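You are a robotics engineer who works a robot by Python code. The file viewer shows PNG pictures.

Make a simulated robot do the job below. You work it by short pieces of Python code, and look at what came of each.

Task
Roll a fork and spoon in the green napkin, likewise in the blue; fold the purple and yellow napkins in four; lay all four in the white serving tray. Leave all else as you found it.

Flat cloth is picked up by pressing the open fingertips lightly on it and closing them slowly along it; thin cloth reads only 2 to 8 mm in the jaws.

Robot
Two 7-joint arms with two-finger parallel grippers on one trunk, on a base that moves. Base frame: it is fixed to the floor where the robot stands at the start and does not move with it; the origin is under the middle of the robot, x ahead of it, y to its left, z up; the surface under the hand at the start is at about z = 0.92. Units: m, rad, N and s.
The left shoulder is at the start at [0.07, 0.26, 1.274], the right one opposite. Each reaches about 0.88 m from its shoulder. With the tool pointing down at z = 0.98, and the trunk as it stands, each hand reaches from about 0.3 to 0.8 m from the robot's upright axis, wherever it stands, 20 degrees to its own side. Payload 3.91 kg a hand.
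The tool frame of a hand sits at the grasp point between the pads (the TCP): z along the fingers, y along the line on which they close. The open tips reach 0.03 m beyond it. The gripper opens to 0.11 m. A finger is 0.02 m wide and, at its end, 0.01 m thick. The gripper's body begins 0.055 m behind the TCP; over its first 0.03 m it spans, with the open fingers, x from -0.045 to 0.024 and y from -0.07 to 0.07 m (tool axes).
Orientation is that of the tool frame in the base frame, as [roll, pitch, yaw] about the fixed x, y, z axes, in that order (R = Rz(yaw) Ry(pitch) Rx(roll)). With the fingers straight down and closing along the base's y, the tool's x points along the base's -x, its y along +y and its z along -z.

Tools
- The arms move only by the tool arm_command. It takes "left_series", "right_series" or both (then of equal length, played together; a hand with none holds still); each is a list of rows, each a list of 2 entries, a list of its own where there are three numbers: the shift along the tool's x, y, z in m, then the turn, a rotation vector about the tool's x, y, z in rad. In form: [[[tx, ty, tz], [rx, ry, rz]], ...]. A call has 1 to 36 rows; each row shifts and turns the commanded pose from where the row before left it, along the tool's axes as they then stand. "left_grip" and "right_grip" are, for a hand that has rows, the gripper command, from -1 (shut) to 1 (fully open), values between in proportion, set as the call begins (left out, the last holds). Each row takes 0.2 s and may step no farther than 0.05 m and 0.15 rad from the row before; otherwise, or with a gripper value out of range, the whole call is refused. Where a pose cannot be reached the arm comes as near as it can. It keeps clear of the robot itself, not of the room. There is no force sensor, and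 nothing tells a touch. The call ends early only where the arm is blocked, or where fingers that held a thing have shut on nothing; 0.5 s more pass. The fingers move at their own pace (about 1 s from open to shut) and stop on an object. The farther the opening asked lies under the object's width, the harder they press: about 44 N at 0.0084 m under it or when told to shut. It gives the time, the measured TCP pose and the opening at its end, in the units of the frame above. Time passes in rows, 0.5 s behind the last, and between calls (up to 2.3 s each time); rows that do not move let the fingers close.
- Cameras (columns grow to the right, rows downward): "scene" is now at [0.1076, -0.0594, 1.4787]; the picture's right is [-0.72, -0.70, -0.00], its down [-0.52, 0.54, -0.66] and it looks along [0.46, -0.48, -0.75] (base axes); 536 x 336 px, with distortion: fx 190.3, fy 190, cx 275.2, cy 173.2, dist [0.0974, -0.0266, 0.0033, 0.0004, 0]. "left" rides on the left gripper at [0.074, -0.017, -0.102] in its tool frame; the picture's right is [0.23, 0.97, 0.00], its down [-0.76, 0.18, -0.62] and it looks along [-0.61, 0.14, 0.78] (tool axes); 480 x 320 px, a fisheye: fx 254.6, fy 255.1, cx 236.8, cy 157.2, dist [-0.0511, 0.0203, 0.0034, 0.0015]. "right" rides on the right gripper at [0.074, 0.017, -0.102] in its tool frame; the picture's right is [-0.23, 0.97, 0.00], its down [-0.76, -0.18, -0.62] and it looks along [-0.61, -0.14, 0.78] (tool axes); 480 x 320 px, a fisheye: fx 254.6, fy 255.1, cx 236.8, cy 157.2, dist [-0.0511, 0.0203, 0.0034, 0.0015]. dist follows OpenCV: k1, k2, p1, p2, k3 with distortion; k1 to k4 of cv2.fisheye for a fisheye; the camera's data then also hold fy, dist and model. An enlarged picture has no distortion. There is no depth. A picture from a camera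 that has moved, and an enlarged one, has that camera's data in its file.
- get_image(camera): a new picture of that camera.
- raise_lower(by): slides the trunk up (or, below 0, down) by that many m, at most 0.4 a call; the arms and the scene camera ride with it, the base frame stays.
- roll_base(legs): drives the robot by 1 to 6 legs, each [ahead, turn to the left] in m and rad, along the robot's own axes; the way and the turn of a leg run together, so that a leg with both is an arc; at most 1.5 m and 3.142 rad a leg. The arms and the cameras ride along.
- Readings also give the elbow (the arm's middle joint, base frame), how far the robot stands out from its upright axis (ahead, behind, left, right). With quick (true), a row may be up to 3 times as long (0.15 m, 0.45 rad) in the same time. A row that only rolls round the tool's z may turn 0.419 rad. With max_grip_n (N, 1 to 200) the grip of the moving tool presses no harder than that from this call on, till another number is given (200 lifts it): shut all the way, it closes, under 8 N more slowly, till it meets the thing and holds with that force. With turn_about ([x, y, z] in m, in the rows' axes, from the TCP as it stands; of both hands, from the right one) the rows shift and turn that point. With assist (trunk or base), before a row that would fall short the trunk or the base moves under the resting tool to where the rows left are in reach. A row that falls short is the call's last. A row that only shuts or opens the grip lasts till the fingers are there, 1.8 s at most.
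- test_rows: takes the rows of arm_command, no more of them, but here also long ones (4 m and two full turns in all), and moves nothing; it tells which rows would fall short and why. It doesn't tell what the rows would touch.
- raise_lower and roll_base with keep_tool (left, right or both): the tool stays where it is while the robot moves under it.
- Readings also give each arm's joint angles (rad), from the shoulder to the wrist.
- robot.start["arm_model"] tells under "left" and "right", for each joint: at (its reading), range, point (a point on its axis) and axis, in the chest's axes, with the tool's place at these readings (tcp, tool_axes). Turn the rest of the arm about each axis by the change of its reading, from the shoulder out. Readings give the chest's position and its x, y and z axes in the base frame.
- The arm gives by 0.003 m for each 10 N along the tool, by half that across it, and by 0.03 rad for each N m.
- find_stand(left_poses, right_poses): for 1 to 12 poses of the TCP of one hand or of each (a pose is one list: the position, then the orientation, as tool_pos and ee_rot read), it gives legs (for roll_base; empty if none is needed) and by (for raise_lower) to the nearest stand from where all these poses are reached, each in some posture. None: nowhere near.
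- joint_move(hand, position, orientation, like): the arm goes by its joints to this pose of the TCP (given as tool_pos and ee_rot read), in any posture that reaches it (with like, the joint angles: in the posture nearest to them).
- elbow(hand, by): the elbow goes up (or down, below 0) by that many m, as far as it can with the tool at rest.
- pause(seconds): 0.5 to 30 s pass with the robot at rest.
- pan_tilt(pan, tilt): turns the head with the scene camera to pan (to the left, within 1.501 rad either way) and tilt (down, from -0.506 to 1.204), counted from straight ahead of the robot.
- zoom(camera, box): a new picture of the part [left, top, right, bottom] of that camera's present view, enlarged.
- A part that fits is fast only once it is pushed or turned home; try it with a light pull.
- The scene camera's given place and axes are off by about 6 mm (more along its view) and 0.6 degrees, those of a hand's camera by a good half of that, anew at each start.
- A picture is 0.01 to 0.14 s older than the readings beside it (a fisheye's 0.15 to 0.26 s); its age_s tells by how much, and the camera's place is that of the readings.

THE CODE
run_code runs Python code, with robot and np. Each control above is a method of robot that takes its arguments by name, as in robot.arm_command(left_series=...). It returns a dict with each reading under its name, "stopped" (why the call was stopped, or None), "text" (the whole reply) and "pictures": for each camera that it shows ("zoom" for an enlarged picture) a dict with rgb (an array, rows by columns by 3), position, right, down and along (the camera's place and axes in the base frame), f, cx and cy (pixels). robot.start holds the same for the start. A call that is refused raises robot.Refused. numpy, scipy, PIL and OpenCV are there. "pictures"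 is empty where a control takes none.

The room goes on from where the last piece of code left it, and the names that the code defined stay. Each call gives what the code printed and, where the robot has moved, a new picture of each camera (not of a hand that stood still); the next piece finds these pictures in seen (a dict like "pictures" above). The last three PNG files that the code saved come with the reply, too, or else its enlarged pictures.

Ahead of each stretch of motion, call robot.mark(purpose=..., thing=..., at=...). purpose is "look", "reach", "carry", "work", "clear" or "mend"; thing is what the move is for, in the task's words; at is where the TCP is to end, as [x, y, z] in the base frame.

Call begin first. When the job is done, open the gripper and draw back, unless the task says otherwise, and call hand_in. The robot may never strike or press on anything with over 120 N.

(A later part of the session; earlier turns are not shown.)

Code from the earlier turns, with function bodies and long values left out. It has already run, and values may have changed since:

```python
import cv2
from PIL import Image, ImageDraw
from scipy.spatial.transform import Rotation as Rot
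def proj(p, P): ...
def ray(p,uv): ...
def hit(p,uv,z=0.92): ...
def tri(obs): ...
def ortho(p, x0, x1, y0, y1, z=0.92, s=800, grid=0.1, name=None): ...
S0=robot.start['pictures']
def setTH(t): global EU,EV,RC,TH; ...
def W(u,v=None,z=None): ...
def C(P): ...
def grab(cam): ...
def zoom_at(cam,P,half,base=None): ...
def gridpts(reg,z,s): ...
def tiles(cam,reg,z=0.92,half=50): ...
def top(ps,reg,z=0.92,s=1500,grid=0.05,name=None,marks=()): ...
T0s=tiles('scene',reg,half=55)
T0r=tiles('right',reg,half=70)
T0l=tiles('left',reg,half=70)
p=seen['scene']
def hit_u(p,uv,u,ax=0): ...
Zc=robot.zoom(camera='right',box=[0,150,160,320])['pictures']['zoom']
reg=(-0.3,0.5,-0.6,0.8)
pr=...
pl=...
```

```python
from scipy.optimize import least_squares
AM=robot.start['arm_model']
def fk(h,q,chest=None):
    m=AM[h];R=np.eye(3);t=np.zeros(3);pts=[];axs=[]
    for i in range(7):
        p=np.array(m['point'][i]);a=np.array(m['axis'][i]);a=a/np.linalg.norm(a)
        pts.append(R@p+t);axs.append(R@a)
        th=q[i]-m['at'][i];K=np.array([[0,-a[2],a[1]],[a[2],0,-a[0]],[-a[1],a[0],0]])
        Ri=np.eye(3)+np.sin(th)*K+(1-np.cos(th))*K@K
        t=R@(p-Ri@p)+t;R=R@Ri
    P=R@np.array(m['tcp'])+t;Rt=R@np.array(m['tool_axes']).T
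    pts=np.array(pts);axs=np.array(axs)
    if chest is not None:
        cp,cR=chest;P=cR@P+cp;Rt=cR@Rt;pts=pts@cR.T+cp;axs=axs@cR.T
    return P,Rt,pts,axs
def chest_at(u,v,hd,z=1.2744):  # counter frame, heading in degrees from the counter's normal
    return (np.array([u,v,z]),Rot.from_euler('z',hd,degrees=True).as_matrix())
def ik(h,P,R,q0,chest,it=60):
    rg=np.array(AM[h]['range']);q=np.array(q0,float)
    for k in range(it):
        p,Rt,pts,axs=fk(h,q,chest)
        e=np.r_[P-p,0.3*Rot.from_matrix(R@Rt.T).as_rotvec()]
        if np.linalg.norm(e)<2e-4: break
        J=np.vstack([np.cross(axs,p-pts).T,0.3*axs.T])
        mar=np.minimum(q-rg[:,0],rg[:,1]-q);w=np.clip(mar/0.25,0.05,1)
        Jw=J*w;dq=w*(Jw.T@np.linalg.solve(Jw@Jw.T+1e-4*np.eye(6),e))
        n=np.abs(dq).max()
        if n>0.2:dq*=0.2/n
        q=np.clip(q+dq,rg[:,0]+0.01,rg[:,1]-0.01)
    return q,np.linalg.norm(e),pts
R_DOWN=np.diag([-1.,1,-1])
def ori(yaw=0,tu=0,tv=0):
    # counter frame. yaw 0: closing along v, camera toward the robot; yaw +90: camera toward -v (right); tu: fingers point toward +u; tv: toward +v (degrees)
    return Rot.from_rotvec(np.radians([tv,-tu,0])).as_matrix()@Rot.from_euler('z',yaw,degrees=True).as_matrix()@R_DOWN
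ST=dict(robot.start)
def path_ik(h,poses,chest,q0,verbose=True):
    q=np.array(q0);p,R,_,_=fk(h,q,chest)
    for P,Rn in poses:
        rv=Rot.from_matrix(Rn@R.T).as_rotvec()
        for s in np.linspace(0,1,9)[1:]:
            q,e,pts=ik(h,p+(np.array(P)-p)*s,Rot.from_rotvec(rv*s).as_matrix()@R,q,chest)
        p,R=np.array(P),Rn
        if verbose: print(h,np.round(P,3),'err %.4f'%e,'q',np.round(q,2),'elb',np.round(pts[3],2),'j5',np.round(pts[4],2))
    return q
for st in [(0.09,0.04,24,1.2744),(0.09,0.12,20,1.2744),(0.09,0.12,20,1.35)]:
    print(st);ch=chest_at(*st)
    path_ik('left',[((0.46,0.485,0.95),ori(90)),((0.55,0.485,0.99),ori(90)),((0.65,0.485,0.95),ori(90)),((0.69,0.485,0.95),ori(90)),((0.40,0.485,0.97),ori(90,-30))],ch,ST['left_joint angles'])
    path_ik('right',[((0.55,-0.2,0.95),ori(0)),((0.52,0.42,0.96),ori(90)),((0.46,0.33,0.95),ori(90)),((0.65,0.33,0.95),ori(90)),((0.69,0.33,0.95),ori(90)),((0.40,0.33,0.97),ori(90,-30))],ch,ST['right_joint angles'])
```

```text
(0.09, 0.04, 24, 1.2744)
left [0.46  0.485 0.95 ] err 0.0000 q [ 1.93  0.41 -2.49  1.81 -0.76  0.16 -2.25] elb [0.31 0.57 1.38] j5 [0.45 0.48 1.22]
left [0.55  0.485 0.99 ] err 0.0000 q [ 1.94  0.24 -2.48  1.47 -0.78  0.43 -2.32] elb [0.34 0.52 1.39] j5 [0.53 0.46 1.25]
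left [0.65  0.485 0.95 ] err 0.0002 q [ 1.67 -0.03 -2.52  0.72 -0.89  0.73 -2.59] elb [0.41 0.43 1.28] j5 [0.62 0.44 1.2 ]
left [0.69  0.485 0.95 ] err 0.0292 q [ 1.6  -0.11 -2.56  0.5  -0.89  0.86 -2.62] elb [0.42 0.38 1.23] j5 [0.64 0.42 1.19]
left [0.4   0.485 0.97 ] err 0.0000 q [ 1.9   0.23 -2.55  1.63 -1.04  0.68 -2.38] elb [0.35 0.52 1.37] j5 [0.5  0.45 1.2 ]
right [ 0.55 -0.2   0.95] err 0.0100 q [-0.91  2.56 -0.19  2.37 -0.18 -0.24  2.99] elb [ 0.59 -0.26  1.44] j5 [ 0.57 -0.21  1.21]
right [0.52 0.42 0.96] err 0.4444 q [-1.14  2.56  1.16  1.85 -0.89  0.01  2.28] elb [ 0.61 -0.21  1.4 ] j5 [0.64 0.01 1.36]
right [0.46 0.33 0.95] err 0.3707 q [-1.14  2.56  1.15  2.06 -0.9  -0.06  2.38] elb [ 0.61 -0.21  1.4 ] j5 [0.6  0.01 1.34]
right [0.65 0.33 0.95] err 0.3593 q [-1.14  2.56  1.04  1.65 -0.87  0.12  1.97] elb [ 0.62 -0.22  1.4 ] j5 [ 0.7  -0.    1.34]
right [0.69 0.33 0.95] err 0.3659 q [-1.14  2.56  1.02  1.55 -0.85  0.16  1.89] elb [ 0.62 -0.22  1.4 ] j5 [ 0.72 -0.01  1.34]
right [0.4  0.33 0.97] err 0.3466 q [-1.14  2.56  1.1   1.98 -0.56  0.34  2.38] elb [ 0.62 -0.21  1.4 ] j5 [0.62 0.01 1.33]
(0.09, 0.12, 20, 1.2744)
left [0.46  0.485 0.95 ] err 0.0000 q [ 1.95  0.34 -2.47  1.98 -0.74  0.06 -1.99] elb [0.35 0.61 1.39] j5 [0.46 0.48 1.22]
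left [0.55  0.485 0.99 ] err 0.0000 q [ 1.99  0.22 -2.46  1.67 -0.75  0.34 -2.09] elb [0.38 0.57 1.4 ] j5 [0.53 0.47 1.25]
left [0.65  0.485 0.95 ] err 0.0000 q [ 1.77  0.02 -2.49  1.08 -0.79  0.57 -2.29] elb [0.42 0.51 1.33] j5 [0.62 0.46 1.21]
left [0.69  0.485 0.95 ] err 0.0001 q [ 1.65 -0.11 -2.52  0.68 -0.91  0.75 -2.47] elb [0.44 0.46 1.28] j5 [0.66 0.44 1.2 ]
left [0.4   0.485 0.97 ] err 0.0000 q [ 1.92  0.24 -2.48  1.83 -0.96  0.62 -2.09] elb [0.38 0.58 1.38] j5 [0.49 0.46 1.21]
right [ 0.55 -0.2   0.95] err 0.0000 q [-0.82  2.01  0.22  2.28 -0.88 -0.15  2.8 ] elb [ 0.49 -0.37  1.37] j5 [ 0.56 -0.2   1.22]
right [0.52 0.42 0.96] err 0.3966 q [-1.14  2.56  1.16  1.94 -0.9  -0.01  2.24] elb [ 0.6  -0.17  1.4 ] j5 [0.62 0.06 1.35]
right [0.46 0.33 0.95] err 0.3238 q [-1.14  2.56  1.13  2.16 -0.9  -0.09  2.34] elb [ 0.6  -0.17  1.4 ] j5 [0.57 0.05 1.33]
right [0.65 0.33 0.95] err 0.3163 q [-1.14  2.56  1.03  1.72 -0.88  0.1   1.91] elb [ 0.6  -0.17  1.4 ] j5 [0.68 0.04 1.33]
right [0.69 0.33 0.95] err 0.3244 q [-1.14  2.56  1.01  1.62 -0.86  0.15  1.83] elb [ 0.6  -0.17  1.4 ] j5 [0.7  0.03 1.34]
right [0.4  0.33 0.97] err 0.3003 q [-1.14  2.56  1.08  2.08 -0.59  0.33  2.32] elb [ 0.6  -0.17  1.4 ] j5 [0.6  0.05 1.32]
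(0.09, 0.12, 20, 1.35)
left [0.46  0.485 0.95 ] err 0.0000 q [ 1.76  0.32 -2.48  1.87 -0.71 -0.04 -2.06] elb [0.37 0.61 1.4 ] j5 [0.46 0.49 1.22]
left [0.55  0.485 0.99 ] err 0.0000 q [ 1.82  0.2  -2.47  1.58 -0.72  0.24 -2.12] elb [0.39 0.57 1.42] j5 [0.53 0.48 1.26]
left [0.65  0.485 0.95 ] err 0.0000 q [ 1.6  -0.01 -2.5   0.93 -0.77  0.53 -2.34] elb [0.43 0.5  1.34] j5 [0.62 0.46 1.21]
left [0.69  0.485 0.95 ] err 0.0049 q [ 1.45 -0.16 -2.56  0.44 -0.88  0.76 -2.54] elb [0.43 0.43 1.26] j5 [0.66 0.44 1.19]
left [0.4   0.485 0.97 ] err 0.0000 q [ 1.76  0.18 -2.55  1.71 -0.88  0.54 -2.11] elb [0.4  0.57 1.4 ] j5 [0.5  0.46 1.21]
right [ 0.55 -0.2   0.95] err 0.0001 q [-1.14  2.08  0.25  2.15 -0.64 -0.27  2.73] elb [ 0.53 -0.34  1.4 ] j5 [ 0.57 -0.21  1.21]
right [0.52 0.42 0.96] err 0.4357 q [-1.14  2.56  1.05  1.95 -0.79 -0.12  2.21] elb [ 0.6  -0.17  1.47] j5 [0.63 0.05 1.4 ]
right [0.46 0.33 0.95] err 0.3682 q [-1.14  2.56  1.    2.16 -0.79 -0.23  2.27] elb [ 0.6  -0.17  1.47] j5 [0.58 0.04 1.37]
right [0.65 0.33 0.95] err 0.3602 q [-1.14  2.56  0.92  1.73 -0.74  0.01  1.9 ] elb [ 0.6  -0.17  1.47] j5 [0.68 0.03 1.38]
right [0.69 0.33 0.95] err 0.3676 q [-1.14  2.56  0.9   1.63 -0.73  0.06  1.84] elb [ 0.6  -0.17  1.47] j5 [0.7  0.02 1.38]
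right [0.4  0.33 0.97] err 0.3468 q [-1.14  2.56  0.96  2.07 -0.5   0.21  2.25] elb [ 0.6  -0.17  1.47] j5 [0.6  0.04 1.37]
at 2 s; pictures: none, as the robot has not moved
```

```python
rng=np.random.default_rng(0)
def all_ik(h,P,R,chest,n=60):
    rg=np.array(AM[h]['range']);out=[]
    for i in range(n):
        q,e,pts=ik(h,np.array(P,float),R,rng.uniform(rg[:,0],rg[:,1]),chest,it=80)
        if e<1e-3 and all(np.abs(q-o[0]).max()>0.3 for o in out): out.append((q,pts,np.minimum(q-rg[:,0],rg[:,1]-q).min()))
    return sorted(out,key=lambda o:-o[2])
ch=chest_at(0.09,0.10,20)
for h,P,R in [('right',(0.55,-0.2,0.95),ori(0)),('right',(0.46,0.33,0.95),ori(90)),('right',(0.65,0.33,0.95),ori(90)),('left',(0.46,0.485,0.95),ori(90)),('left',(0.65,0.485,0.95),ori(90))]:
    print(h,P)
    for q,pts,m in all_ik(h,P,R,ch): print('   ',np.round(q,2),'elb',np.round(pts[3],2),'mar %.2f'%m)
```

```text
right (0.55, -0.2, 0.95)
    [ 1.86  1.29 -2.2   2.3  -1.25 -0.17  2.88] elb [ 0.49 -0.41  1.29] mar 0.13
    [-0.87  2.1   0.23  2.3  -0.81 -0.17  2.88] elb [ 0.52 -0.37  1.38] mar 0.12
    [ 1.76 -0.04  2.07  2.3   1.08 -0.17  2.9 ] elb [ 0.6  -0.    1.33] mar 0.11
    [ 1.52 -0.13  1.77  2.3   1.45 -0.17  2.9 ] elb [0.59 0.03 1.25] mar 0.01
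    [ 2.1   1.21 -2.55  2.3  -1.09 -0.17  2.88] elb [ 0.5  -0.4   1.33] mar 0.01
    [ 1.34  1.33 -1.55  2.3  -1.46 -0.17  2.88] elb [ 0.48 -0.42  1.25] mar 0.01
    [ 2.1   0.28  2.56  2.3   0.38 -0.17  2.89] elb [ 0.59 -0.12  1.43] mar 0.01
    [-1.14  1.89  0.74  2.3  -1.17 -0.17  2.88] elb [ 0.49 -0.41  1.31] mar 0.01
    [-0.88  2.56 -0.27  2.3  -0.13 -0.17  2.88] elb [ 0.56 -0.23  1.45] mar 0.01
right (0.46, 0.33, 0.95)
    [ 1.5  -0.23 -1.69  1.46 -1.46 -0.05  2.04] elb [0.54 0.11 1.25] mar 0.01
right (0.65, 0.33, 0.95)
    [ 1.58 -0.28 -1.99  0.71 -1.29  0.32  1.38] elb [0.53 0.13 1.26] mar 0.12
    [ 1.69 -0.29 -2.3   0.89 -0.99  0.55  1.66] elb [0.53 0.12 1.3 ] mar 0.11
    [ 0.8  -0.36 -0.34  1.1   0.02 -1.96 -0.75] elb [0.45 0.11 1.05] mar 0.04
    [ 1.78 -0.33 -2.53  1.   -0.69  0.66  1.9 ] elb [0.53 0.13 1.32] mar 0.03
    [ 0.8  -0.39 -0.2   1.08 -0.31 -1.96 -0.51] elb [0.45 0.11 1.05] mar 0.01
left (0.46, 0.485, 0.95)
    [ 1.9   0.44 -2.36  1.96 -0.87  0.05 -2.08] elb [0.34 0.62 1.37] mar 0.20
    [ 1.5   0.61 -1.67  1.9  -1.46 -0.1  -2.2 ] elb [0.31 0.66 1.25] mar 0.01
left (0.65, 0.485, 0.95)
    [ 1.66  0.1  -2.19  0.93 -1.11  0.43 -2.58] elb [0.42 0.51 1.29] mar 0.35
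    [ 1.51  0.11 -1.71  0.73 -1.43  0.07 -2.87] elb [0.42 0.51 1.25] mar 0.04
    [ 1.77 -0.35  2.55  1.05  0.81  0.58 -1.19] elb [0.44 0.39 1.32] mar 0.02
    [ 0.82 -0.1  -0.15  1.16  0.1  -1.99  1.3 ] elb [0.36 0.43 1.04] mar 0.01
    [ 1.78  0.03 -2.56  1.07 -0.73  0.61 -2.28] elb [0.42 0.49 1.33] mar 0.01
at 2 s; pictures: none, as the robot has not moved
```

```python
def env_d(P):
    # distance of points (counter frame) to left wall block, right wall block, TV, back wall, counter
    P=np.atleast_2d(P);u,v,z=P.T
    def box(a,b): return np.where((a<0)&(b<0),np.maximum(a,b),np.hypot(np.maximum(a,0),np.maximum(b,0)))
    return np.stack([box(0.425-u,0.57-v),box(0.425-u,v+0.875),box(0.69-u,1.215-z),0.93-u],1)
def spheres(h,q,chest):
    P,R,pts,axs=fk(h,q,chest);S=[]
    for s in np.linspace(0,1,5): S.append((*(pts[1]+(pts[3]-pts[1])*s),0.06+0.02*s*s))
    for s in np.linspace(0.25,1,4): S.append((*(pts[3]+(pts[4]-pts[3])*s),0.055))
    S.append((*pts[5],0.058));S.append((*pts[6],0.05))
    sg=-1 if h=='left' else 1
    for o,r in [((0.074,sg*0.017,-0.102),0.03),((-0.01,0.04,-0.072),0.036),((-0.01,-0.04,-0.072),0.036),((0,0,-0.02),0.02)]: S.append((*(P+R@np.array(o)),r))
    return np.array(S)
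def clear(h,q,chest):
    S=spheres(h,q,chest);return (env_d(S[:,:3])-S[:,3:]).min(0)
def ikn(h,P,R,q0,chest,it=25):
    # IK with a pull away from the joint limits
    rg=np.array(AM[h]['range']);q=np.array(q0,float)
    for k in range(it):
        p,Rt,pts,axs=fk(h,q,chest)
        e=np.r_[P-p,0.3*Rot.from_matrix(R@Rt.T).as_rotvec()]
        J=np.vstack([np.cross(axs,p-pts).T,0.3*axs.T])
        Jp=J.T@np.linalg.inv(J@J.T+1e-4*np.eye(6))
        g=np.exp(-(q-rg[:,0])/0.25)-np.exp(-(rg[:,1]-q)/0.25)
        dq=Jp@e+(np.eye(7)-Jp@J)@g*(0.2 if k<it-4 else 0)
        n=np.abs(dq).max()
        if n>0.2:dq*=0.2/n
        q=np.clip(q+dq,rg[:,0]+0.01,rg[:,1]-0.01)
    p,Rt,pts,axs=fk(h,q,chest)
    e=np.linalg.norm(np.r_[P-p,0.3*Rot.from_matrix(R@Rt.T).as_rotvec()])
    return q,e,np.minimum(q-rg[:,0],rg[:,1]-q).min(),pts
QL=np.array([1.9,0.2,-2.3,1.5,-0.9,0.3,-2.2]);QR=np.array([1.7,-0.1,-2.1,1.4,-1.1,0.3,1.8])
import time;t0=time.time()
for st in [(0.10,0.045,24),(0.10,0.045,32),(0.10,0.12,24),(0.10,0.12,32)]:
  for z in (1.2744,1.34):
    ch=chest_at(*st,z)
    for tv in (0,15,30):
        s=f'{st} z{z:.2f} tv{tv} '
        for h,v,q in (('left',0.49,QL),('right',0.33,QR)):
            s+=' |'+h[0]
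            for u,zz in ((0.45,0.95),(0.54,1.0),(0.65,0.95),(0.685,0.95)):
                q,e,m,pts=ikn(h,np.array([u,v,zz]),ori(90,0,tv),q,ch)
                s+=(' m%.2f c%.3f;'%(m,clear(h,q,ch).min()) if e<0.002 else ' X%.3f       ;'%e)
        print(s)
print(time.time()-t0)
```

```text
(0.1, 0.045, 24) z1.27 tv0  |l m0.39 c-0.001; m0.38 c-0.002; m0.18 c0.007; X0.078       ; |r m0.04 c0.091; m0.11 c0.077; m0.02 c0.027; X0.031       ;
(0.1, 0.045, 24) z1.27 tv15  |l m0.29 c0.016; m0.29 c0.002; m0.22 c0.001; X0.088       ; |r m0.22 c0.044; m0.32 c0.025; m0.32 c0.003; m0.29 c-0.024;
(0.1, 0.045, 24) z1.27 tv30  |l m0.18 c0.002; m0.19 c0.027; m0.16 c0.005; X0.148       ; |r m0.38 c0.012; m0.50 c-0.009; m0.53 c-0.013; m0.52 c-0.023;
(0.1, 0.045, 24) z1.34 tv0  |l m0.43 c-0.006; m0.41 c-0.009; m0.11 c0.007; X0.141       ; |r m0.04 c0.094; m0.10 c0.074; X0.028       ; X0.107       ;
(0.1, 0.045, 24) z1.34 tv15  |l m0.30 c0.009; m0.30 c-0.008; m0.16 c0.000; X0.168       ; |r m0.22 c0.047; m0.32 c0.023; m0.29 c-0.003; m0.24 c-0.026;
(0.1, 0.045, 24) z1.34 tv30  |l m0.17 c-0.005; m0.18 c0.021; m0.11 c0.007; X0.240       ; |r m0.39 c0.019; m0.50 c-0.006; m0.51 c-0.005; m0.48 c-0.023;
(0.1, 0.045, 32) z1.27 tv0  |l m0.41 c0.011; m0.36 c0.019; X0.098       ; X0.229       ; |r m0.20 c0.059; m0.30 c0.038; m0.31 c0.015; m0.28 c-0.012;
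(0.1, 0.045, 32) z1.27 tv15  |l m0.32 c0.042; m0.30 c0.036; X0.109       ; X0.267       ; |r m0.36 c0.016; m0.49 c-0.008; m0.53 c-0.023; m0.52 c-0.034;
(0.1, 0.045, 32) z1.27 tv30  |l m0.20 c0.034; m0.19 c0.058; X0.161       ; X0.316       ; |r m0.51 c-0.015; m0.60 c-0.041; m0.70 c-0.049; m0.69 c-0.049;
(0.1, 0.045, 32) z1.34 tv0  |l m0.41 c0.006; m0.38 c0.016; X0.165       ; X0.244       ; |r m0.20 c0.059; m0.29 c0.033; m0.28 c0.010; m0.22 c-0.013;
(0.1, 0.045, 32) z1.34 tv15  |l m0.32 c0.036; m0.31 c0.028; X0.188       ; X0.331       ; |r m0.37 c0.018; m0.49 c-0.012; m0.53 c-0.017; m0.52 c-0.039;
(0.1, 0.045, 32) z1.34 tv30  |l m0.19 c0.027; m0.18 c0.052; X0.260       ; X0.383       ; |r m0.53 c-0.010; m0.64 c-0.039; m0.72 c-0.040; m0.72 c-0.039;
(0.1, 0.12, 24) z1.27 tv0  |l m0.41 c-0.017; m0.40 c-0.027; m0.30 c-0.018; m0.04 c-0.013; |r m0.21 c0.049; m0.31 c0.034; m0.32 c0.010; m0.30 c-0.019;
(0.1, 0.12, 24) z1.27 tv15  |l m0.30 c-0.025; m0.30 c-0.034; m0.26 c0.002; X0.026       ; |r m0.37 c0.013; m0.50 c-0.005; m0.54 c-0.016; m0.52 c-0.035;
(0.1, 0.12, 24) z1.27 tv30  |l m0.19 c-0.018; m0.19 c0.006; m0.11 c0.007; X0.137       ; |r m0.44 c-0.013; m0.57 c-0.030; m0.70 c-0.033; m0.69 c-0.033;
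(0.1, 0.12, 24) z1.34 tv0  |l m0.43 c-0.024; m0.41 c-0.037; m0.27 c-0.003; X0.055       ; |r m0.20 c0.048; m0.30 c0.026; m0.30 c0.004; m0.26 c-0.024;
(0.1, 0.12, 24) z1.34 tv15  |l m0.30 c-0.033; m0.30 c-0.046; m0.21 c-0.002; X0.120       ; |r m0.38 c0.013; m0.50 c-0.010; m0.53 c-0.013; m0.52 c-0.041;
(0.1, 0.12, 24) z1.34 tv30  |l m0.17 c-0.024; m0.17 c0.000; m0.04 c0.006; X0.235       ; |r m0.56 c-0.007; m0.65 c-0.028; m0.72 c-0.024; m0.71 c-0.033;
(0.1, 0.12, 32) z1.27 tv0  |l m0.43 c-0.005; m0.41 c-0.008; X0.005       ; X0.173       ; |r m0.35 c0.022; m0.41 c0.001; m0.40 c-0.020; m0.38 c-0.028;
(0.1, 0.12, 32) z1.27 tv15  |l m0.32 c0.006; m0.30 c0.001; X0.037       ; X0.217       ; |r m0.44 c-0.011; m0.50 c-0.035; m0.54 c-0.051; m0.52 c-0.052;
(0.1, 0.12, 32) z1.27 tv30  |l m0.19 c0.005; m0.16 c0.031; X0.130       ; X0.290       ; |r m0.32 c-0.038; m0.43 c-0.059; m0.70 c-0.064; m0.69 c-0.064;
(0.1, 0.12, 32) z1.34 tv0  |l m0.44 c-0.010; m0.42 c-0.015; X0.079       ; X0.241       ; |r m0.34 c0.020; m0.40 c-0.007; m0.41 c-0.019; m0.39 c-0.034;
(0.1, 0.12, 32) z1.34 tv15  |l m0.30 c-0.000; m0.29 c-0.010; X0.125       ; X0.293       ; |r m0.47 c-0.013; m0.50 c-0.041; m0.57 c-0.048; m0.55 c-0.048;
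(0.1, 0.12, 32) z1.34 tv30  |l m0.16 c-0.002; m0.15 c0.024; X0.239       ; X0.363       ; |r m0.44 c-0.034; m0.52 c-0.057; m0.76 c-0.056; m0.74 c-0.056;
2.2048933506011963
at 2 s; pictures: none, as the robot has not moved
```

```python
def evalp(h,poses,ch,q):
    for P,R in poses:
        q,e,m,pts=ikn(h,np.array(P,float),R,q,ch,it=40)
        print(h[0],P,'e%.3f m%.2f'%(e,m),'q',np.round(q,2),'elb',np.round(pts[3],2),'cl',np.round(clear(h,q,ch)[:3],3))
    return q
for st in [(0.075,0.022,9,1.2744),(0.075,0.022,9,1.20)]:
    ch=chest_at(*st);print(st)
    evalp('right',[((0.53,-0.245,1.05),ori(0)),((0.53,-0.245,0.96),ori(0)),((0.53,-0.175,0.96),ori(0)),((0.50,0.11,0.96),ori(90)),((0.43,0.035,0.95),ori(90)),((0.655,0.035,0.95),ori(90)),((0.60,0.035,1.02),ori(90,15)),((0.38,0.035,0.96),ori(90,0)),((0.72,-0.2,0.96),ori(90,12,30)),((0.72,-0.2,0.96),ori(90,12,-30)),((0.52,-0.58,0.98),ori(-20)),((0.55,-0.72,0.98),ori(-20,0,-20))],ch,[1.86,1.29,-2.2,2.3,-1.25,-0.17,2.6])
    evalp('left',[((0.64,0.125,0.94),ori(0,40)),((0.865,0.125,0.94),ori(0,55)),((0.57,0.32,0.95),ori(-90)),((0.54,0.04,0.95),ori(-90)),((0.43,0.235,0.95),ori(-90)),((0.655,0.235,0.95),ori(-90)),((0.38,0.235,0.96),ori(-90)),((0.56,0.47,0.96),ori(0)),((0.79,0.42,0.95),ori(0,45))],ch,ST['left_joint angles'])
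```

```text
(0.075, 0.022, 9, 1.2744)
r (0.53, -0.245, 1.05) e0.019 m0.01 q [ 2.11  0.87 -2.19  2.28 -1.21  0.13  2.99] elb [ 0.46 -0.46  1.39] cl [0.738 0.338 0.102]
r (0.53, -0.245, 0.96) e0.000 m0.01 q [ 1.8   0.88 -2.12  2.2  -1.18 -0.1   2.99] elb [ 0.48 -0.45  1.32] cl [0.739 0.34  0.098]
r (0.53, -0.175, 0.96) e0.056 m0.01 q [ 1.75  0.69 -2.05  2.19 -1.19 -0.09  2.99] elb [ 0.52 -0.39  1.32] cl [0.668 0.404 0.087]
r (0.5, 0.11, 0.96) e0.000 m0.29 q [ 1.77 -0.12 -2.03  1.75 -1.06  0.12  2.  ] elb [ 0.54 -0.1   1.34] cl [0.402 0.634 0.073]
r (0.43, 0.035, 0.95) e0.000 m0.36 q [ 1.77 -0.03 -2.06  2.15 -1.05 -0.09  2.26] elb [ 0.55 -0.13  1.34] cl [0.476 0.63  0.063]
r (0.655, 0.035, 0.95) e0.000 m0.39 q [ 1.72  0.06 -2.11  1.35 -1.08  0.26  1.47] elb [ 0.56 -0.16  1.31] cl [ 0.477  0.62  -0.   ]
r (0.6, 0.035, 1.02) e0.000 m0.39 q [ 1.94  0.07 -2.1   1.85 -1.08 -0.03  1.89] elb [ 0.54 -0.17  1.4 ] cl [0.477 0.617 0.07 ]
r (0.38, 0.035, 0.96) e0.000 m0.23 q [ 1.8  -0.12 -2.03  2.28 -1.05 -0.13  2.47] elb [ 0.53 -0.09  1.35] cl [0.474 0.634 0.076]
r (0.72, -0.2, 0.96) e0.000 m0.69 q [ 1.55  0.91 -1.88  1.56 -0.72  0.2   0.86] elb [ 0.48 -0.46  1.26] cl [ 0.759  0.334 -0.011]
r (0.72, -0.2, 0.96) e0.000 m0.14 q [ 1.76  0.22 -2.35  1.39 -1.33 -0.03  1.3 ] elb [ 0.56 -0.23  1.32] cl [ 0.583  0.569 -0.02 ]
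r (0.52, -0.58, 0.98) e0.000 m0.01 q [ 1.83  1.53 -1.95  1.56 -1.45  0.01  2.1 ] elb [ 0.29 -0.59  1.27] cl [0.769 0.218 0.115]
r (0.55, -0.72, 0.98) e0.000 m0.14 q [ 1.73  1.42 -1.96  1.11 -1.32 -0.22  1.77] elb [ 0.33 -0.58  1.28] cl [0.769 0.105 0.088]
l (0.64, 0.125, 0.94) e0.004 m0.01 q [ 1.81 -0.16 -2.41  1.74 -0.76 -0.59 -2.99] elb [0.48 0.27 1.34] cl [0.222 0.924 0.133]
l (0.865, 0.125, 0.94) e0.172 m0.01 q [ 1.55 -0.36 -2.56  0.68 -0.36 -0.13 -2.99] elb [0.47 0.2  1.24] cl [0.281 0.86  0.036]
l (0.57, 0.32, 0.95) e0.505 m0.01 q [ 2.5  -0.39 -2.56  2.02  0.36  0.73 -2.99] elb [0.35 0.17 1.54] cl [0.325 0.842 0.18 ]
l (0.54, 0.04, 0.95) e0.381 m0.01 q [ 2.31 -0.39 -2.56  1.49  0.62  0.82 -2.99] elb [0.4  0.17 1.49] cl [0.31  0.751 0.076]
l (0.43, 0.235, 0.95) e0.426 m0.01 q [ 2.14 -0.17 -2.56  2.25 -0.31  0.01 -2.99] elb [0.44 0.26 1.45] cl [0.23  0.954 0.173]
l (0.655, 0.235, 0.95) e0.506 m0.01 q [ 2.31 -0.39 -2.56  1.5   0.78  1.01 -2.99] elb [0.4  0.17 1.49] cl [0.31  0.768 0.088]
l (0.38, 0.235, 0.96) e0.418 m0.01 q [ 2.04  0.01 -2.5   2.43 -0.61 -0.24 -2.99] elb [0.45 0.33 1.42] cl [0.16  1.023 0.16 ]
l (0.56, 0.47, 0.96) e0.252 m0.01 q [ 2.08  0.44 -2.56  1.65 -0.51  0.48 -2.99] elb [0.39 0.48 1.42] cl [0.011 1.149 0.032]
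l (0.79, 0.42, 0.95) e0.314 m0.01 q [ 1.89  0.25 -2.56  1.29  0.04 -0.03 -2.99] elb [0.45 0.42 1.36] cl [ 0.068  1.085 -0.027]
(0.075, 0.022, 9, 1.2)
r (0.53, -0.245, 1.05) e0.018 m0.01 q [ 2.33  0.85 -2.2   2.28 -1.25  0.35  2.99] elb [ 0.43 -0.46  1.37] cl [0.738 0.338 0.102]
r (0.53, -0.245, 0.96) e0.017 m0.01 q [ 2.06  0.87 -2.18  2.27 -1.21  0.09  2.99] elb [ 0.46 -0.46  1.31] cl [0.739 0.338 0.112]
r (0.53, -0.175, 0.96) e0.075 m0.01 q [ 2.    0.68 -2.11  2.26 -1.16  0.1   2.99] elb [ 0.5  -0.39  1.32] cl [0.668 0.403 0.105]
r (0.5, 0.11, 0.96) e0.000 m0.30 q [ 1.97 -0.1  -2.    1.82 -1.02  0.27  2.06] elb [ 0.52 -0.1   1.33] cl [0.402 0.634 0.09 ]
r (0.43, 0.035, 0.95) e0.000 m0.28 q [ 1.98 -0.   -1.99  2.23 -0.99  0.09  2.32] elb [ 0.53 -0.14  1.34] cl [0.477 0.628 0.083]
r (0.655, 0.035, 0.95) e0.000 m0.39 q [ 1.89  0.06 -2.14  1.42 -1.07  0.39  1.52] elb [ 0.55 -0.16  1.3 ] cl [0.477 0.619 0.01 ]
r (0.6, 0.035, 1.02) e0.000 m0.40 q [ 2.12  0.08 -2.09  1.87 -1.06  0.14  1.9 ] elb [ 0.51 -0.18  1.38] cl [0.477 0.615 0.082]
r (0.38, 0.035, 0.96) e0.000 m0.16 q [ 2.04 -0.09 -1.94  2.36 -0.96  0.06  2.53] elb [ 0.51 -0.11  1.36] cl [0.479 0.634 0.099]
r (0.72, -0.2, 0.96) e0.000 m0.65 q [ 1.74  0.93 -1.91  1.63 -0.82  0.26  0.94] elb [ 0.47 -0.47  1.23] cl [ 0.759  0.328 -0.007]
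r (0.72, -0.2, 0.96) e0.000 m0.13 q [ 1.93  0.22 -2.39  1.49 -1.34  0.09  1.31] elb [ 0.55 -0.23  1.31] cl [ 0.581  0.568 -0.012]
r (0.52, -0.58, 0.98) e0.114 m0.01 q [ 2.32  1.52 -2.15  1.56 -1.46  0.03  2.1 ] elb [ 0.29 -0.59  1.22] cl [0.769 0.228 0.096]
r (0.55, -0.72, 0.98) e0.021 m0.01 q [ 2.16  1.41 -2.2   1.1  -1.46 -0.24  1.74] elb [ 0.32 -0.58  1.23] cl [0.769 0.104 0.088]
l (0.64, 0.125, 0.94) e0.000 m0.03 q [ 1.96 -0.1  -2.3   1.84 -0.85 -0.5  -2.98] elb [0.46 0.28 1.32] cl [0.206 0.924 0.141]
l (0.865, 0.125, 0.94) e0.143 m0.01 q [ 1.75 -0.34 -2.56  0.89 -0.38 -0.14 -2.99] elb [0.47 0.21 1.24] cl [0.275 0.866 0.042]
l (0.57, 0.32, 0.95) e0.474 m0.01 q [ 2.61 -0.39 -2.56  2.06  0.31  0.73 -2.99] elb [0.32 0.16 1.48] cl [0.336 0.857 0.189]
l (0.54, 0.04, 0.95) e0.338 m0.01 q [ 2.47 -0.39 -2.56  1.56  0.64  0.83 -2.99] elb [0.36 0.17 1.45] cl [0.322 0.76  0.099]
l (0.43, 0.235, 0.95) e0.436 m0.01 q [ 2.32 -0.05 -2.56  2.33 -0.38  0.08 -2.99] elb [0.4  0.3  1.44] cl [0.19  0.999 0.21 ]
l (0.655, 0.235, 0.95) e0.469 m0.01 q [ 2.43 -0.39 -2.56  1.55  0.76  1.03 -2.99] elb [0.37 0.17 1.44] cl [0.318 0.775 0.102]
l (0.38, 0.235, 0.96) e0.415 m0.01 q [ 2.22  0.14 -2.36  2.5  -0.68 -0.06 -2.99] elb [0.41 0.37 1.41] cl [0.119 1.029 0.203]
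l (0.56, 0.47, 0.96) e0.238 m0.01 q [ 2.23  0.46 -2.56  1.69 -0.61  0.56 -2.99] elb [0.37 0.49 1.39] cl [0.023 1.149 0.043]
l (0.79, 0.42, 0.95) e0.295 m0.01 q [ 2.04  0.27 -2.56  1.38 -0.04  0.02 -2.99] elb [0.43 0.43 1.34] cl [ 0.064  1.089 -0.017]
at 2 s; pictures: none, as the robot has not moved
```

```python
def upd(r):
    for k,v in r.items():
        if k not in('pictures','text','stopped'): ST[k]=v
    if r.get('stopped'): print('STOPPED',r['stopped'])
    return r
def chest_now(): return (C(ST['chest position']),RC.T@np.array(ST['chest axes']).T)
def meas(h): return C(ST[h+'_tool_pos']),RC.T@Rot.from_euler('xyz',ST[h+'_ee_rot']).as_matrix()
def mark(purpose,thing,P): robot.mark(purpose=purpose,thing=thing,at=[float(x) for x in W(np.array(P,float))])
mark('reach','green napkin',(0.529,0.072,1.13))
r=upd(robot.roll_base(legs=[[0.08,-0.2635]]));print(r['text'])
r=upd(robot.pan_tilt(pan=-0.05,tilt=0.9))
print(chest_now(),meas('left')[0],meas('right')[0])
ch=chest_now()
q1,e,m,pts=ikn('right',np.array([0.53,-0.245,1.08]),ori(180),[2.1,0.87,-2.19,2.28,-1.21,0.13,0],ch)
q0=np.array(ST['right_joint angles'])
for s in np.linspace(0,1,9):
    q=q0+(q1-q0)*s;P,R,pts,_=fk('right',q,ch);print(np.round(P,3),np.round(pts[3],2),np.round(clear('right',q,ch),3))
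print(q1)
```

```text
time_s: 3.3
left_tool_pos: [0.5125, -0.1487, 1.1309]
left_ee_rot: [3.142, 0.004, 2.875]
left_width: 0.11
left_joint angles: [2.346, -0.162, -2.232, 1.775, -0.648, 0.604, -2.749]
left_elbow: [0.46, 0.067, 1.519]
right_tool_pos: [0.2934, -0.5813, 1.1373]
right_ee_rot: [3.14, 0.0, 2.878]
right_width: 0.11
right_joint angles: [-0.194, 2.122, 0.145, 2.168, -1.183, 0.398, 2.34]
right_elbow: [0.061, -0.607, 1.467]
trunk travel left (down, up): [-0.784, 0.156]
robot x, y, heading: [0.0772, -0.0108, -0.264]
stands out: [0.51, 0.28, 0.33, 0.66]
chest position: [0.0781, -0.0088, 1.2744]
chest axes: [[0.9651, -0.2621, 0.0011], [0.2621, 0.9651, -0.001], [-0.0008, 0.0013, 1.0]]
head pan, tilt: [0.45, 0.75]
(array([0.07684817, 0.02265411, 1.2744    ]), array([[ 9.88030894e-01, -1.54511206e-01,  3.05065974e-04],
       [ 1.54511206e-01,  9.88030894e-01, -1.92184161e-04],
       [-2.00000000e-04,  2.00000000e-04,  1.00000000e+00]])) [0.53036703 0.07215441 1.1302    ] [ 0.50656202 -0.41218362  1.1361    ]
[ 0.507 -0.412  1.137] [ 0.3  -0.53  1.47] [0.768 0.287 0.125 0.365]
[ 0.479 -0.432  1.109] [ 0.26 -0.57  1.42] [0.768 0.271 0.158 0.394]
[ 0.467 -0.414  1.07 ] [ 0.24 -0.59  1.36] [0.768 0.26  0.173 0.399]
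[ 0.469 -0.367  1.038] [ 0.26 -0.6   1.3 ] [0.768 0.246 0.166 0.388]
[ 0.479 -0.309  1.022] [ 0.3  -0.59  1.26] [0.768 0.236 0.148 0.371]
[ 0.488 -0.255  1.021] [ 0.36 -0.56  1.25] [0.768 0.24  0.126 0.362]
[ 0.497 -0.222  1.03 ] [ 0.41 -0.53  1.28] [0.752 0.265 0.109 0.349]
[ 0.51  -0.218  1.047] [ 0.44 -0.49  1.34] [0.728 0.301 0.102 0.317]
[ 0.53  -0.245  1.08 ] [ 0.45 -0.46  1.42] [0.739 0.338 0.062 0.296]
[ 2.20904797  0.86440424 -2.20369485  2.2929193  -1.21726522  0.21930534
 -0.07747603]
at 5 s; pictures: scene, right, left
```

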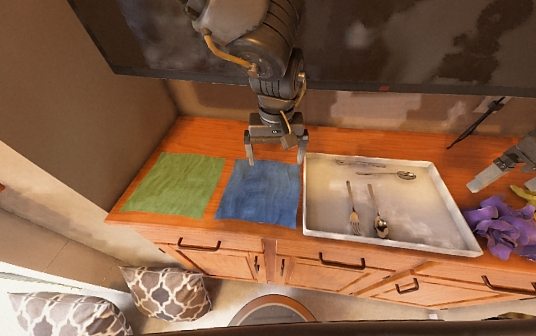

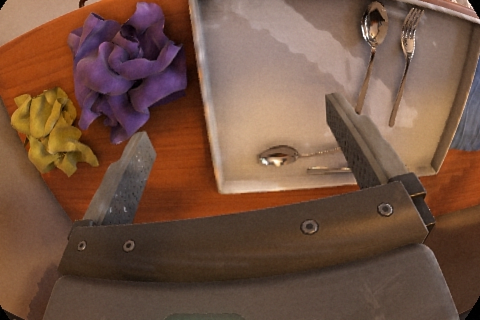

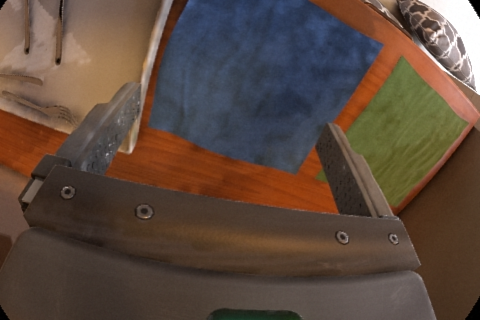

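```python
reg=(0.35,1.0,-0.95,0.65)
T1s=tiles('scene',reg,half=55);T1r=tiles('right',reg,half=70);T1l=tiles('left',reg,half=70)
top(T1s,reg,s=900,grid=0.1,name='a.png');top(T1r,reg,s=900,grid=0.1,name='b.png');top(T1l,reg,s=900,grid=0.1,name='c.png')
```

```text
at 5 s; pictures: a.png, b.png, c.png
```

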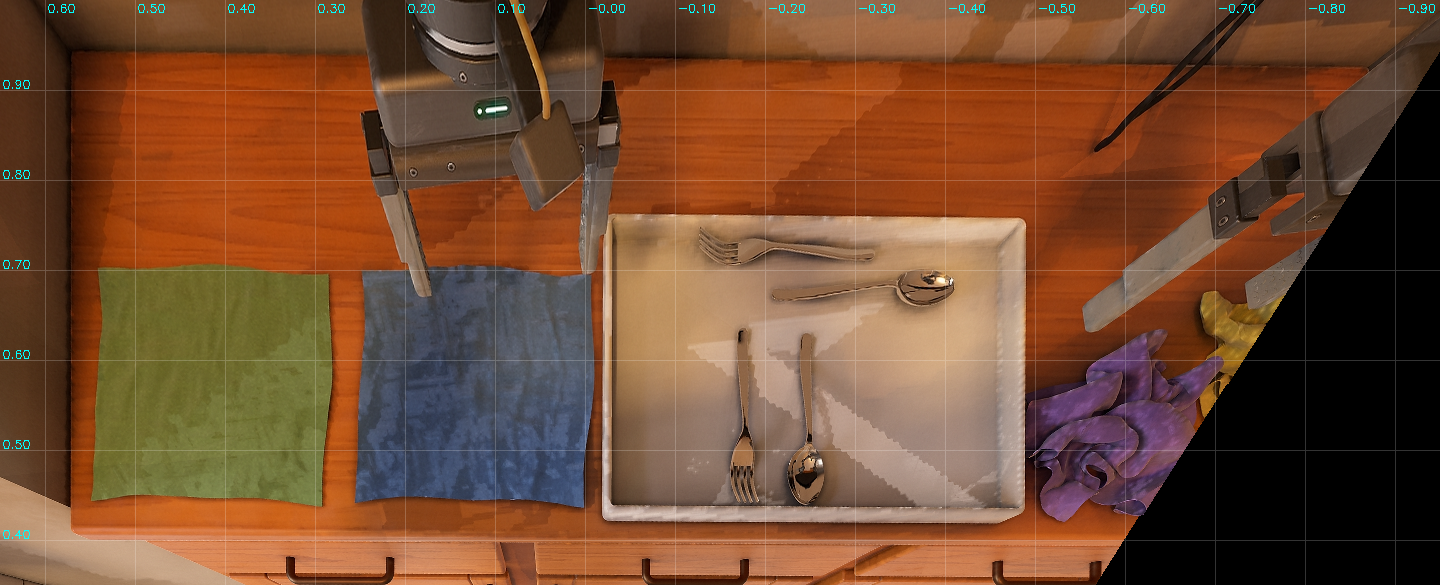

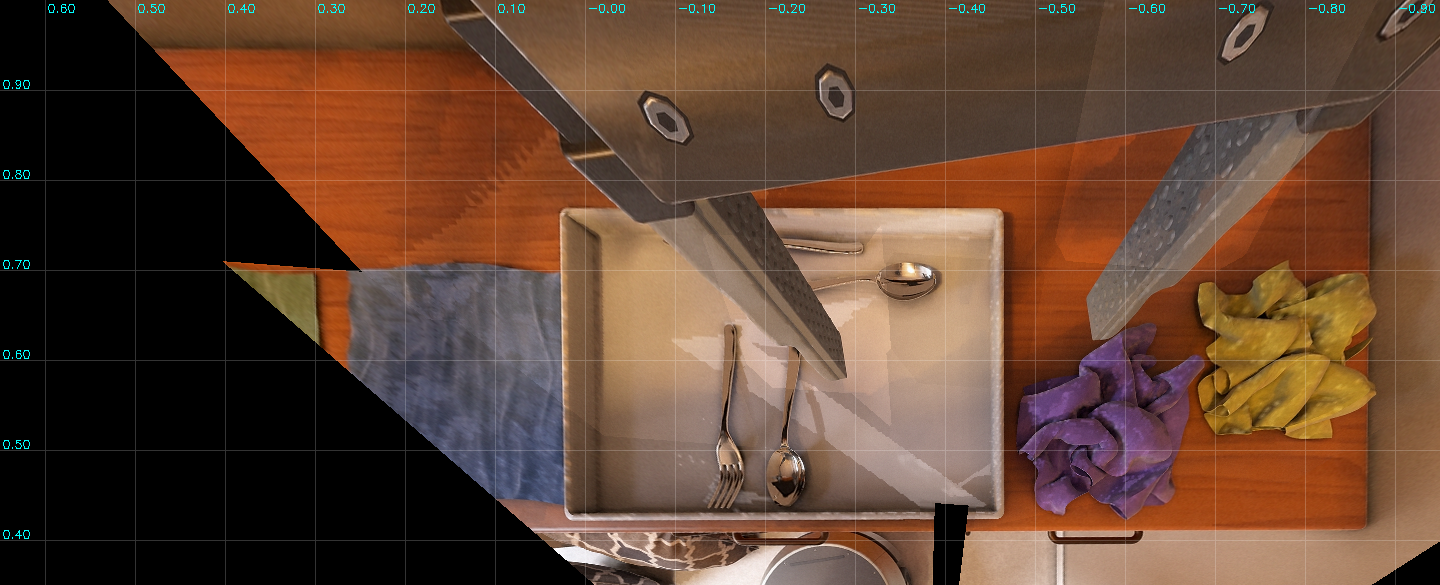

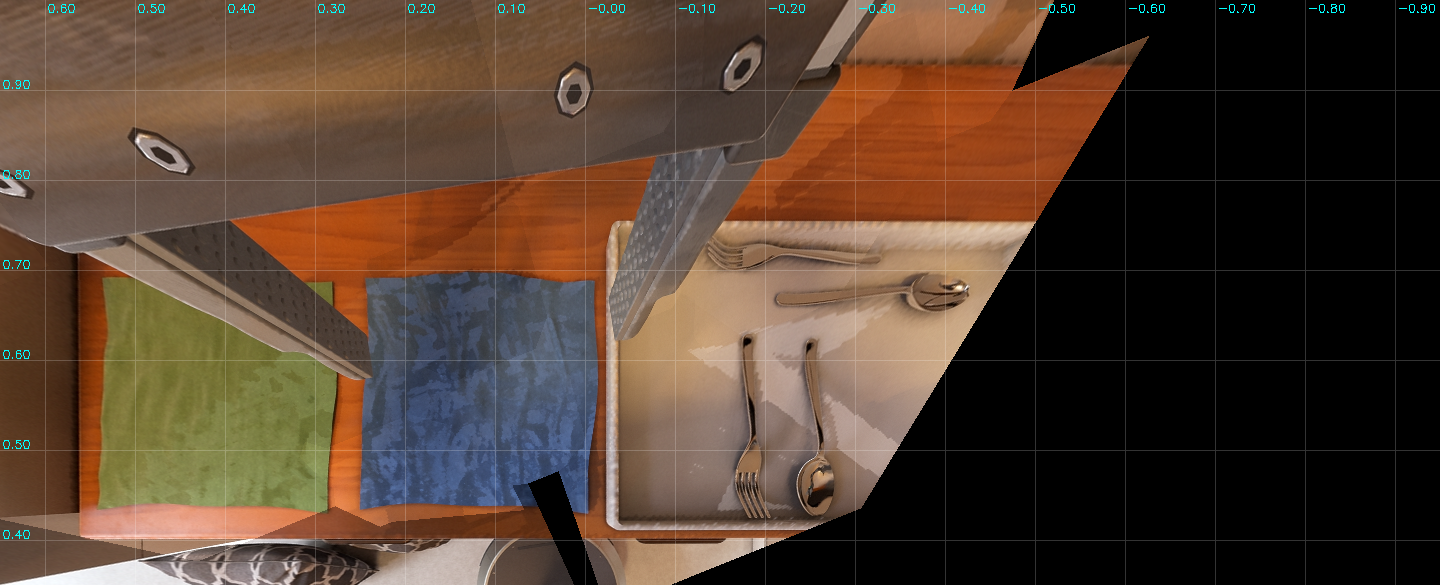

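```python
def bp(im):
    g=np.log(cv2.cvtColor(im,cv2.COLOR_RGB2GRAY).astype(np.float32)+8)
    return cv2.GaussianBlur(g,(0,0),1.2)-cv2.GaussianBlur(g,(0,0),7)
def match_views(views,reg,pts,s=1200,half=26,srch=26,z=0.92,thr=0.55):
    ims=[bp(top(T,reg,z=z,s=s,grid=0)) for _,T in views]
    u0,u1,v0,v1=reg;tracks=[]
    for (u,v,cls) in pts:
        cy=int((u1-u)*s);cx=int((v1-v)*s);best=[]
        for ref in range(len(views)):
            t=ims[ref][cy-half:cy+half+1,cx-half:cx+half+1]
            if t.std()<1e-3: continue
            obs=[(ref,cx,cy)]
            for j in range(len(views)):
                if j==ref: continue
                a=ims[j][cy-half-srch:cy+half+srch+1,cx-half-srch:cx+half+srch+1]
                if a.shape!=(2*(half+srch)+1,)*2 or t.shape!=(2*half+1,)*2: continue
                m=cv2.matchTemplate(a,t,cv2.TM_CCOEFF_NORMED);_,mx,_,(x,y)=cv2.minMaxLoc(m)
                if mx<thr or min(x,y)<3 or max(x,y)>2*srch-3: continue
                ring=max(m[y-3,x],m[y+3,x],m[y,x-3],m[y,x+3])
                if mx-ring<0.04: continue
                dx=0.5*(m[y,x-1]-m[y,x+1])/(m[y,x-1]-2*mx+m[y,x+1]);dy=0.5*(m[y-1,x]-m[y+1,x])/(m[y-1,x]-2*mx+m[y+1,x])
                obs.append((j,cx+x+dx-srch,cy+y+dy-srch))
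            if len(obs)>len(best):best=obs
        if len(best)>=2:
            tracks.append((cls,[(views[j][0],views[j][1][0],W(u1-(y+.5)/s,v1-(x+.5)/s,z)) for j,x,y in best]))
    return tracks
def camR(p):
    M=np.stack([p['right'],p['down'],p['along']],1);U,_,Vt=np.linalg.svd(M);return U@Vt
def fit(tracks,x0=None):
    cams=['scene','left','right']
    O=[];D=[];RR=[];ci=[];ti=[];cl=[]
    for k,(cls,obs) in enumerate(tracks):
        for c,p,X in obs:
            p=p.get('raw',p) if False else p
            d=X-p['position'];R=camR(p);O.append(p['position']);D.append(R.T@d/np.linalg.norm(d));RR.append(R);ci.append(cams.index(c));ti.append(k);cl.append(cls)
    O,D,RR,ci,ti,cl=map(np.array,(O,D,RR,ci,ti,cl));cnt=np.bincount(ti)
    def res(x,full=True):
        c=x[:18].reshape(3,6)
        o=O+np.einsum('nij,nj->ni',RR,c[ci,:3]);d=np.einsum('nij,nj->ni',RR,Rot.from_rotvec(c[ci,3:]).apply(D))
        z=x[18:][cl];X=o+d*((z-o[:,2])/d[:,2])[:,None]
        m=np.stack([np.bincount(ti,X[:,i])/cnt for i in range(2)],1)
        e=(X[:,:2]-m[ti])
        if not full: return e
        pr=(c/np.array([[.004]*3+[.007]*3,[.0022]*3+[.004]*3,[.0022]*3+[.004]*3])).ravel()
        return np.r_[np.ravel(e/np.sqrt(1+(np.linalg.norm(e,axis=1,keepdims=True)/0.001)**2)**0.8)/0.0012,pr,(x[18:]-0.922)/0.03]
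    x=least_squares(res,np.r_[np.zeros(18),0.92,0.922,0.925] if x0 is None else x0,x_scale=0.003).x
    e=np.linalg.norm(res(x,False),axis=1);print('n',len(e),'med',np.median(e),'p90',np.percentile(e,90),np.bincount(cl),np.bincount(ci))
    print(np.round(x[:18].reshape(3,6),4),np.round(x[18:],4));return x
pts=[(u,v,1) for u in np.arange(0.445,0.71,0.028) for v in list(np.arange(0.0,0.26,0.028))+list(np.arange(0.29,0.55,0.028))]
pts+=[(u,v,0) for u in np.arange(0.80,0.91,0.035) for v in np.arange(-0.85,0.54,0.04)]+[(u,v,0) for u in (0.745,) for v in np.arange(0.04,0.54,0.04)]+[(u,v,0) for u in (0.745,0.77) for v in np.arange(-0.84,-0.52,0.04)]
pts+=[(u,v,2) for u in np.arange(0.48,0.7,0.035) for v in (-0.07,-0.1,-0.125,-0.29,-0.32,-0.35,-0.38,-0.41) if u<0.63 or v>-0.11]
views=[('scene',T1s),('scene',T0s),('left',T0l),('left',T1l),('right',T0r),('right',T1r)]
TR=match_views(views,reg,pts);XC=fit(TR)
```

```text
n 931 med 0.0004868262488862079 p90 0.003906310286029302 [154 696  81] [426 292 213]
[[ 0.0013 -0.0005  0.0047 -0.004   0.0014 -0.0089]
 [-0.0006  0.0031  0.0016  0.0019  0.0017 -0.0022]
 [-0.0011 -0.0016 -0.0013  0.006  -0.0024 -0.0025]] [0.9236 0.9261 0.9287]
at 5 s; pictures: none, as the robot has not moved
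```

```python
def fix(p,cam):
    if 'raw' in p: p=p['raw']
    c=XC[:18].reshape(3,6)[['scene','left','right'].index(cam)]
    q=dict(p);q['raw']=p
    B=p.get('baseR');R=camR(p)
    Rb=R if B is None else B
    dR=Rb@Rot.from_rotvec(c[3:]).as_matrix()@Rb.T
    q['position']=p['position']+Rb@c[:3];Rn=dR@R
    q['right'],q['down'],q['along']=Rn.T
    return q
def fixT(T,cam):
    T=[t.get('raw',t) for t in T];Rb=camR(T[0])
    for t in T: t['baseR']=Rb
    return [fix(t,cam) for t in T]
def look(cam,reg,z=0.926,half=None): return fixT(tiles(cam,reg,z,half or (45 if cam=='scene' else 70)),cam)
def zm(cam,P,half,name=None):
    b=grab(cam);zz=zoom_at(cam,W(np.array(P,float)),half,b);p=fixT([b,zz],cam)[1]
    if name: Image.fromarray(p['rgb']).save(name)
    return p
def toolview(p,h,plane,off,rng_a,rng_z,s=6000):
    P,R=meas(h);a=np.arange(rng_a[0],rng_a[1],1/s);z=np.arange(rng_z[0],rng_z[1],1/s)
    A,Z=np.meshgrid(a,z);O=np.full_like(A,off)
    L=np.stack([A,O,Z] if plane=='xz' else [O,A,Z],-1)
    uv=proj(p,W(P+L@R.T)).astype(np.float32);im=cv2.remap(np.ascontiguousarray(p['rgb']),uv[...,0],uv[...,1],cv2.INTER_CUBIC)
    for t in np.arange(-0.1,0.1,0.01):
        if rng_a[0]<t<rng_a[1]: x=int((t-rng_a[0])*s);cv2.line(im,(x,0),(x,im.shape[0]),(0,255,255) if abs(t)<1e-6 else (200,200,200),1)
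        if rng_z[0]<t<rng_z[1]: y=int((t-rng_z[0])*s);cv2.line(im,(0,y),(im.shape[1],y),(0,255,255) if abs(t)<1e-6 else (200,200,200),1)
    return im
P,R=meas('right');pa=zm('scene',P+R@[0,0.06,0.0],30);i1=toolview(pa,'right','xz',0.065,(-0.03,0.03),(-0.05,0.045))
pb=zm('right',P+R@[0,-0.055,0.0],70);i2=toolview(pb,'right','xz',-0.055,(-0.03,0.03),(-0.05,0.045))
P,R=meas('left');pc=zm('scene',P,50);i3=toolview(pc,'left','yz',0.01,(-0.085,0.085),(-0.05,0.045))
Image.fromarray(np.hstack([i1,i2,i3])).save('a.png')
top(fixT(T1s,'scene'),(0.38,0.96,-0.5,0.6),z=0.926,s=1300,name='b.png')
```

```text
at 5 s; pictures: a.png, b.png
```

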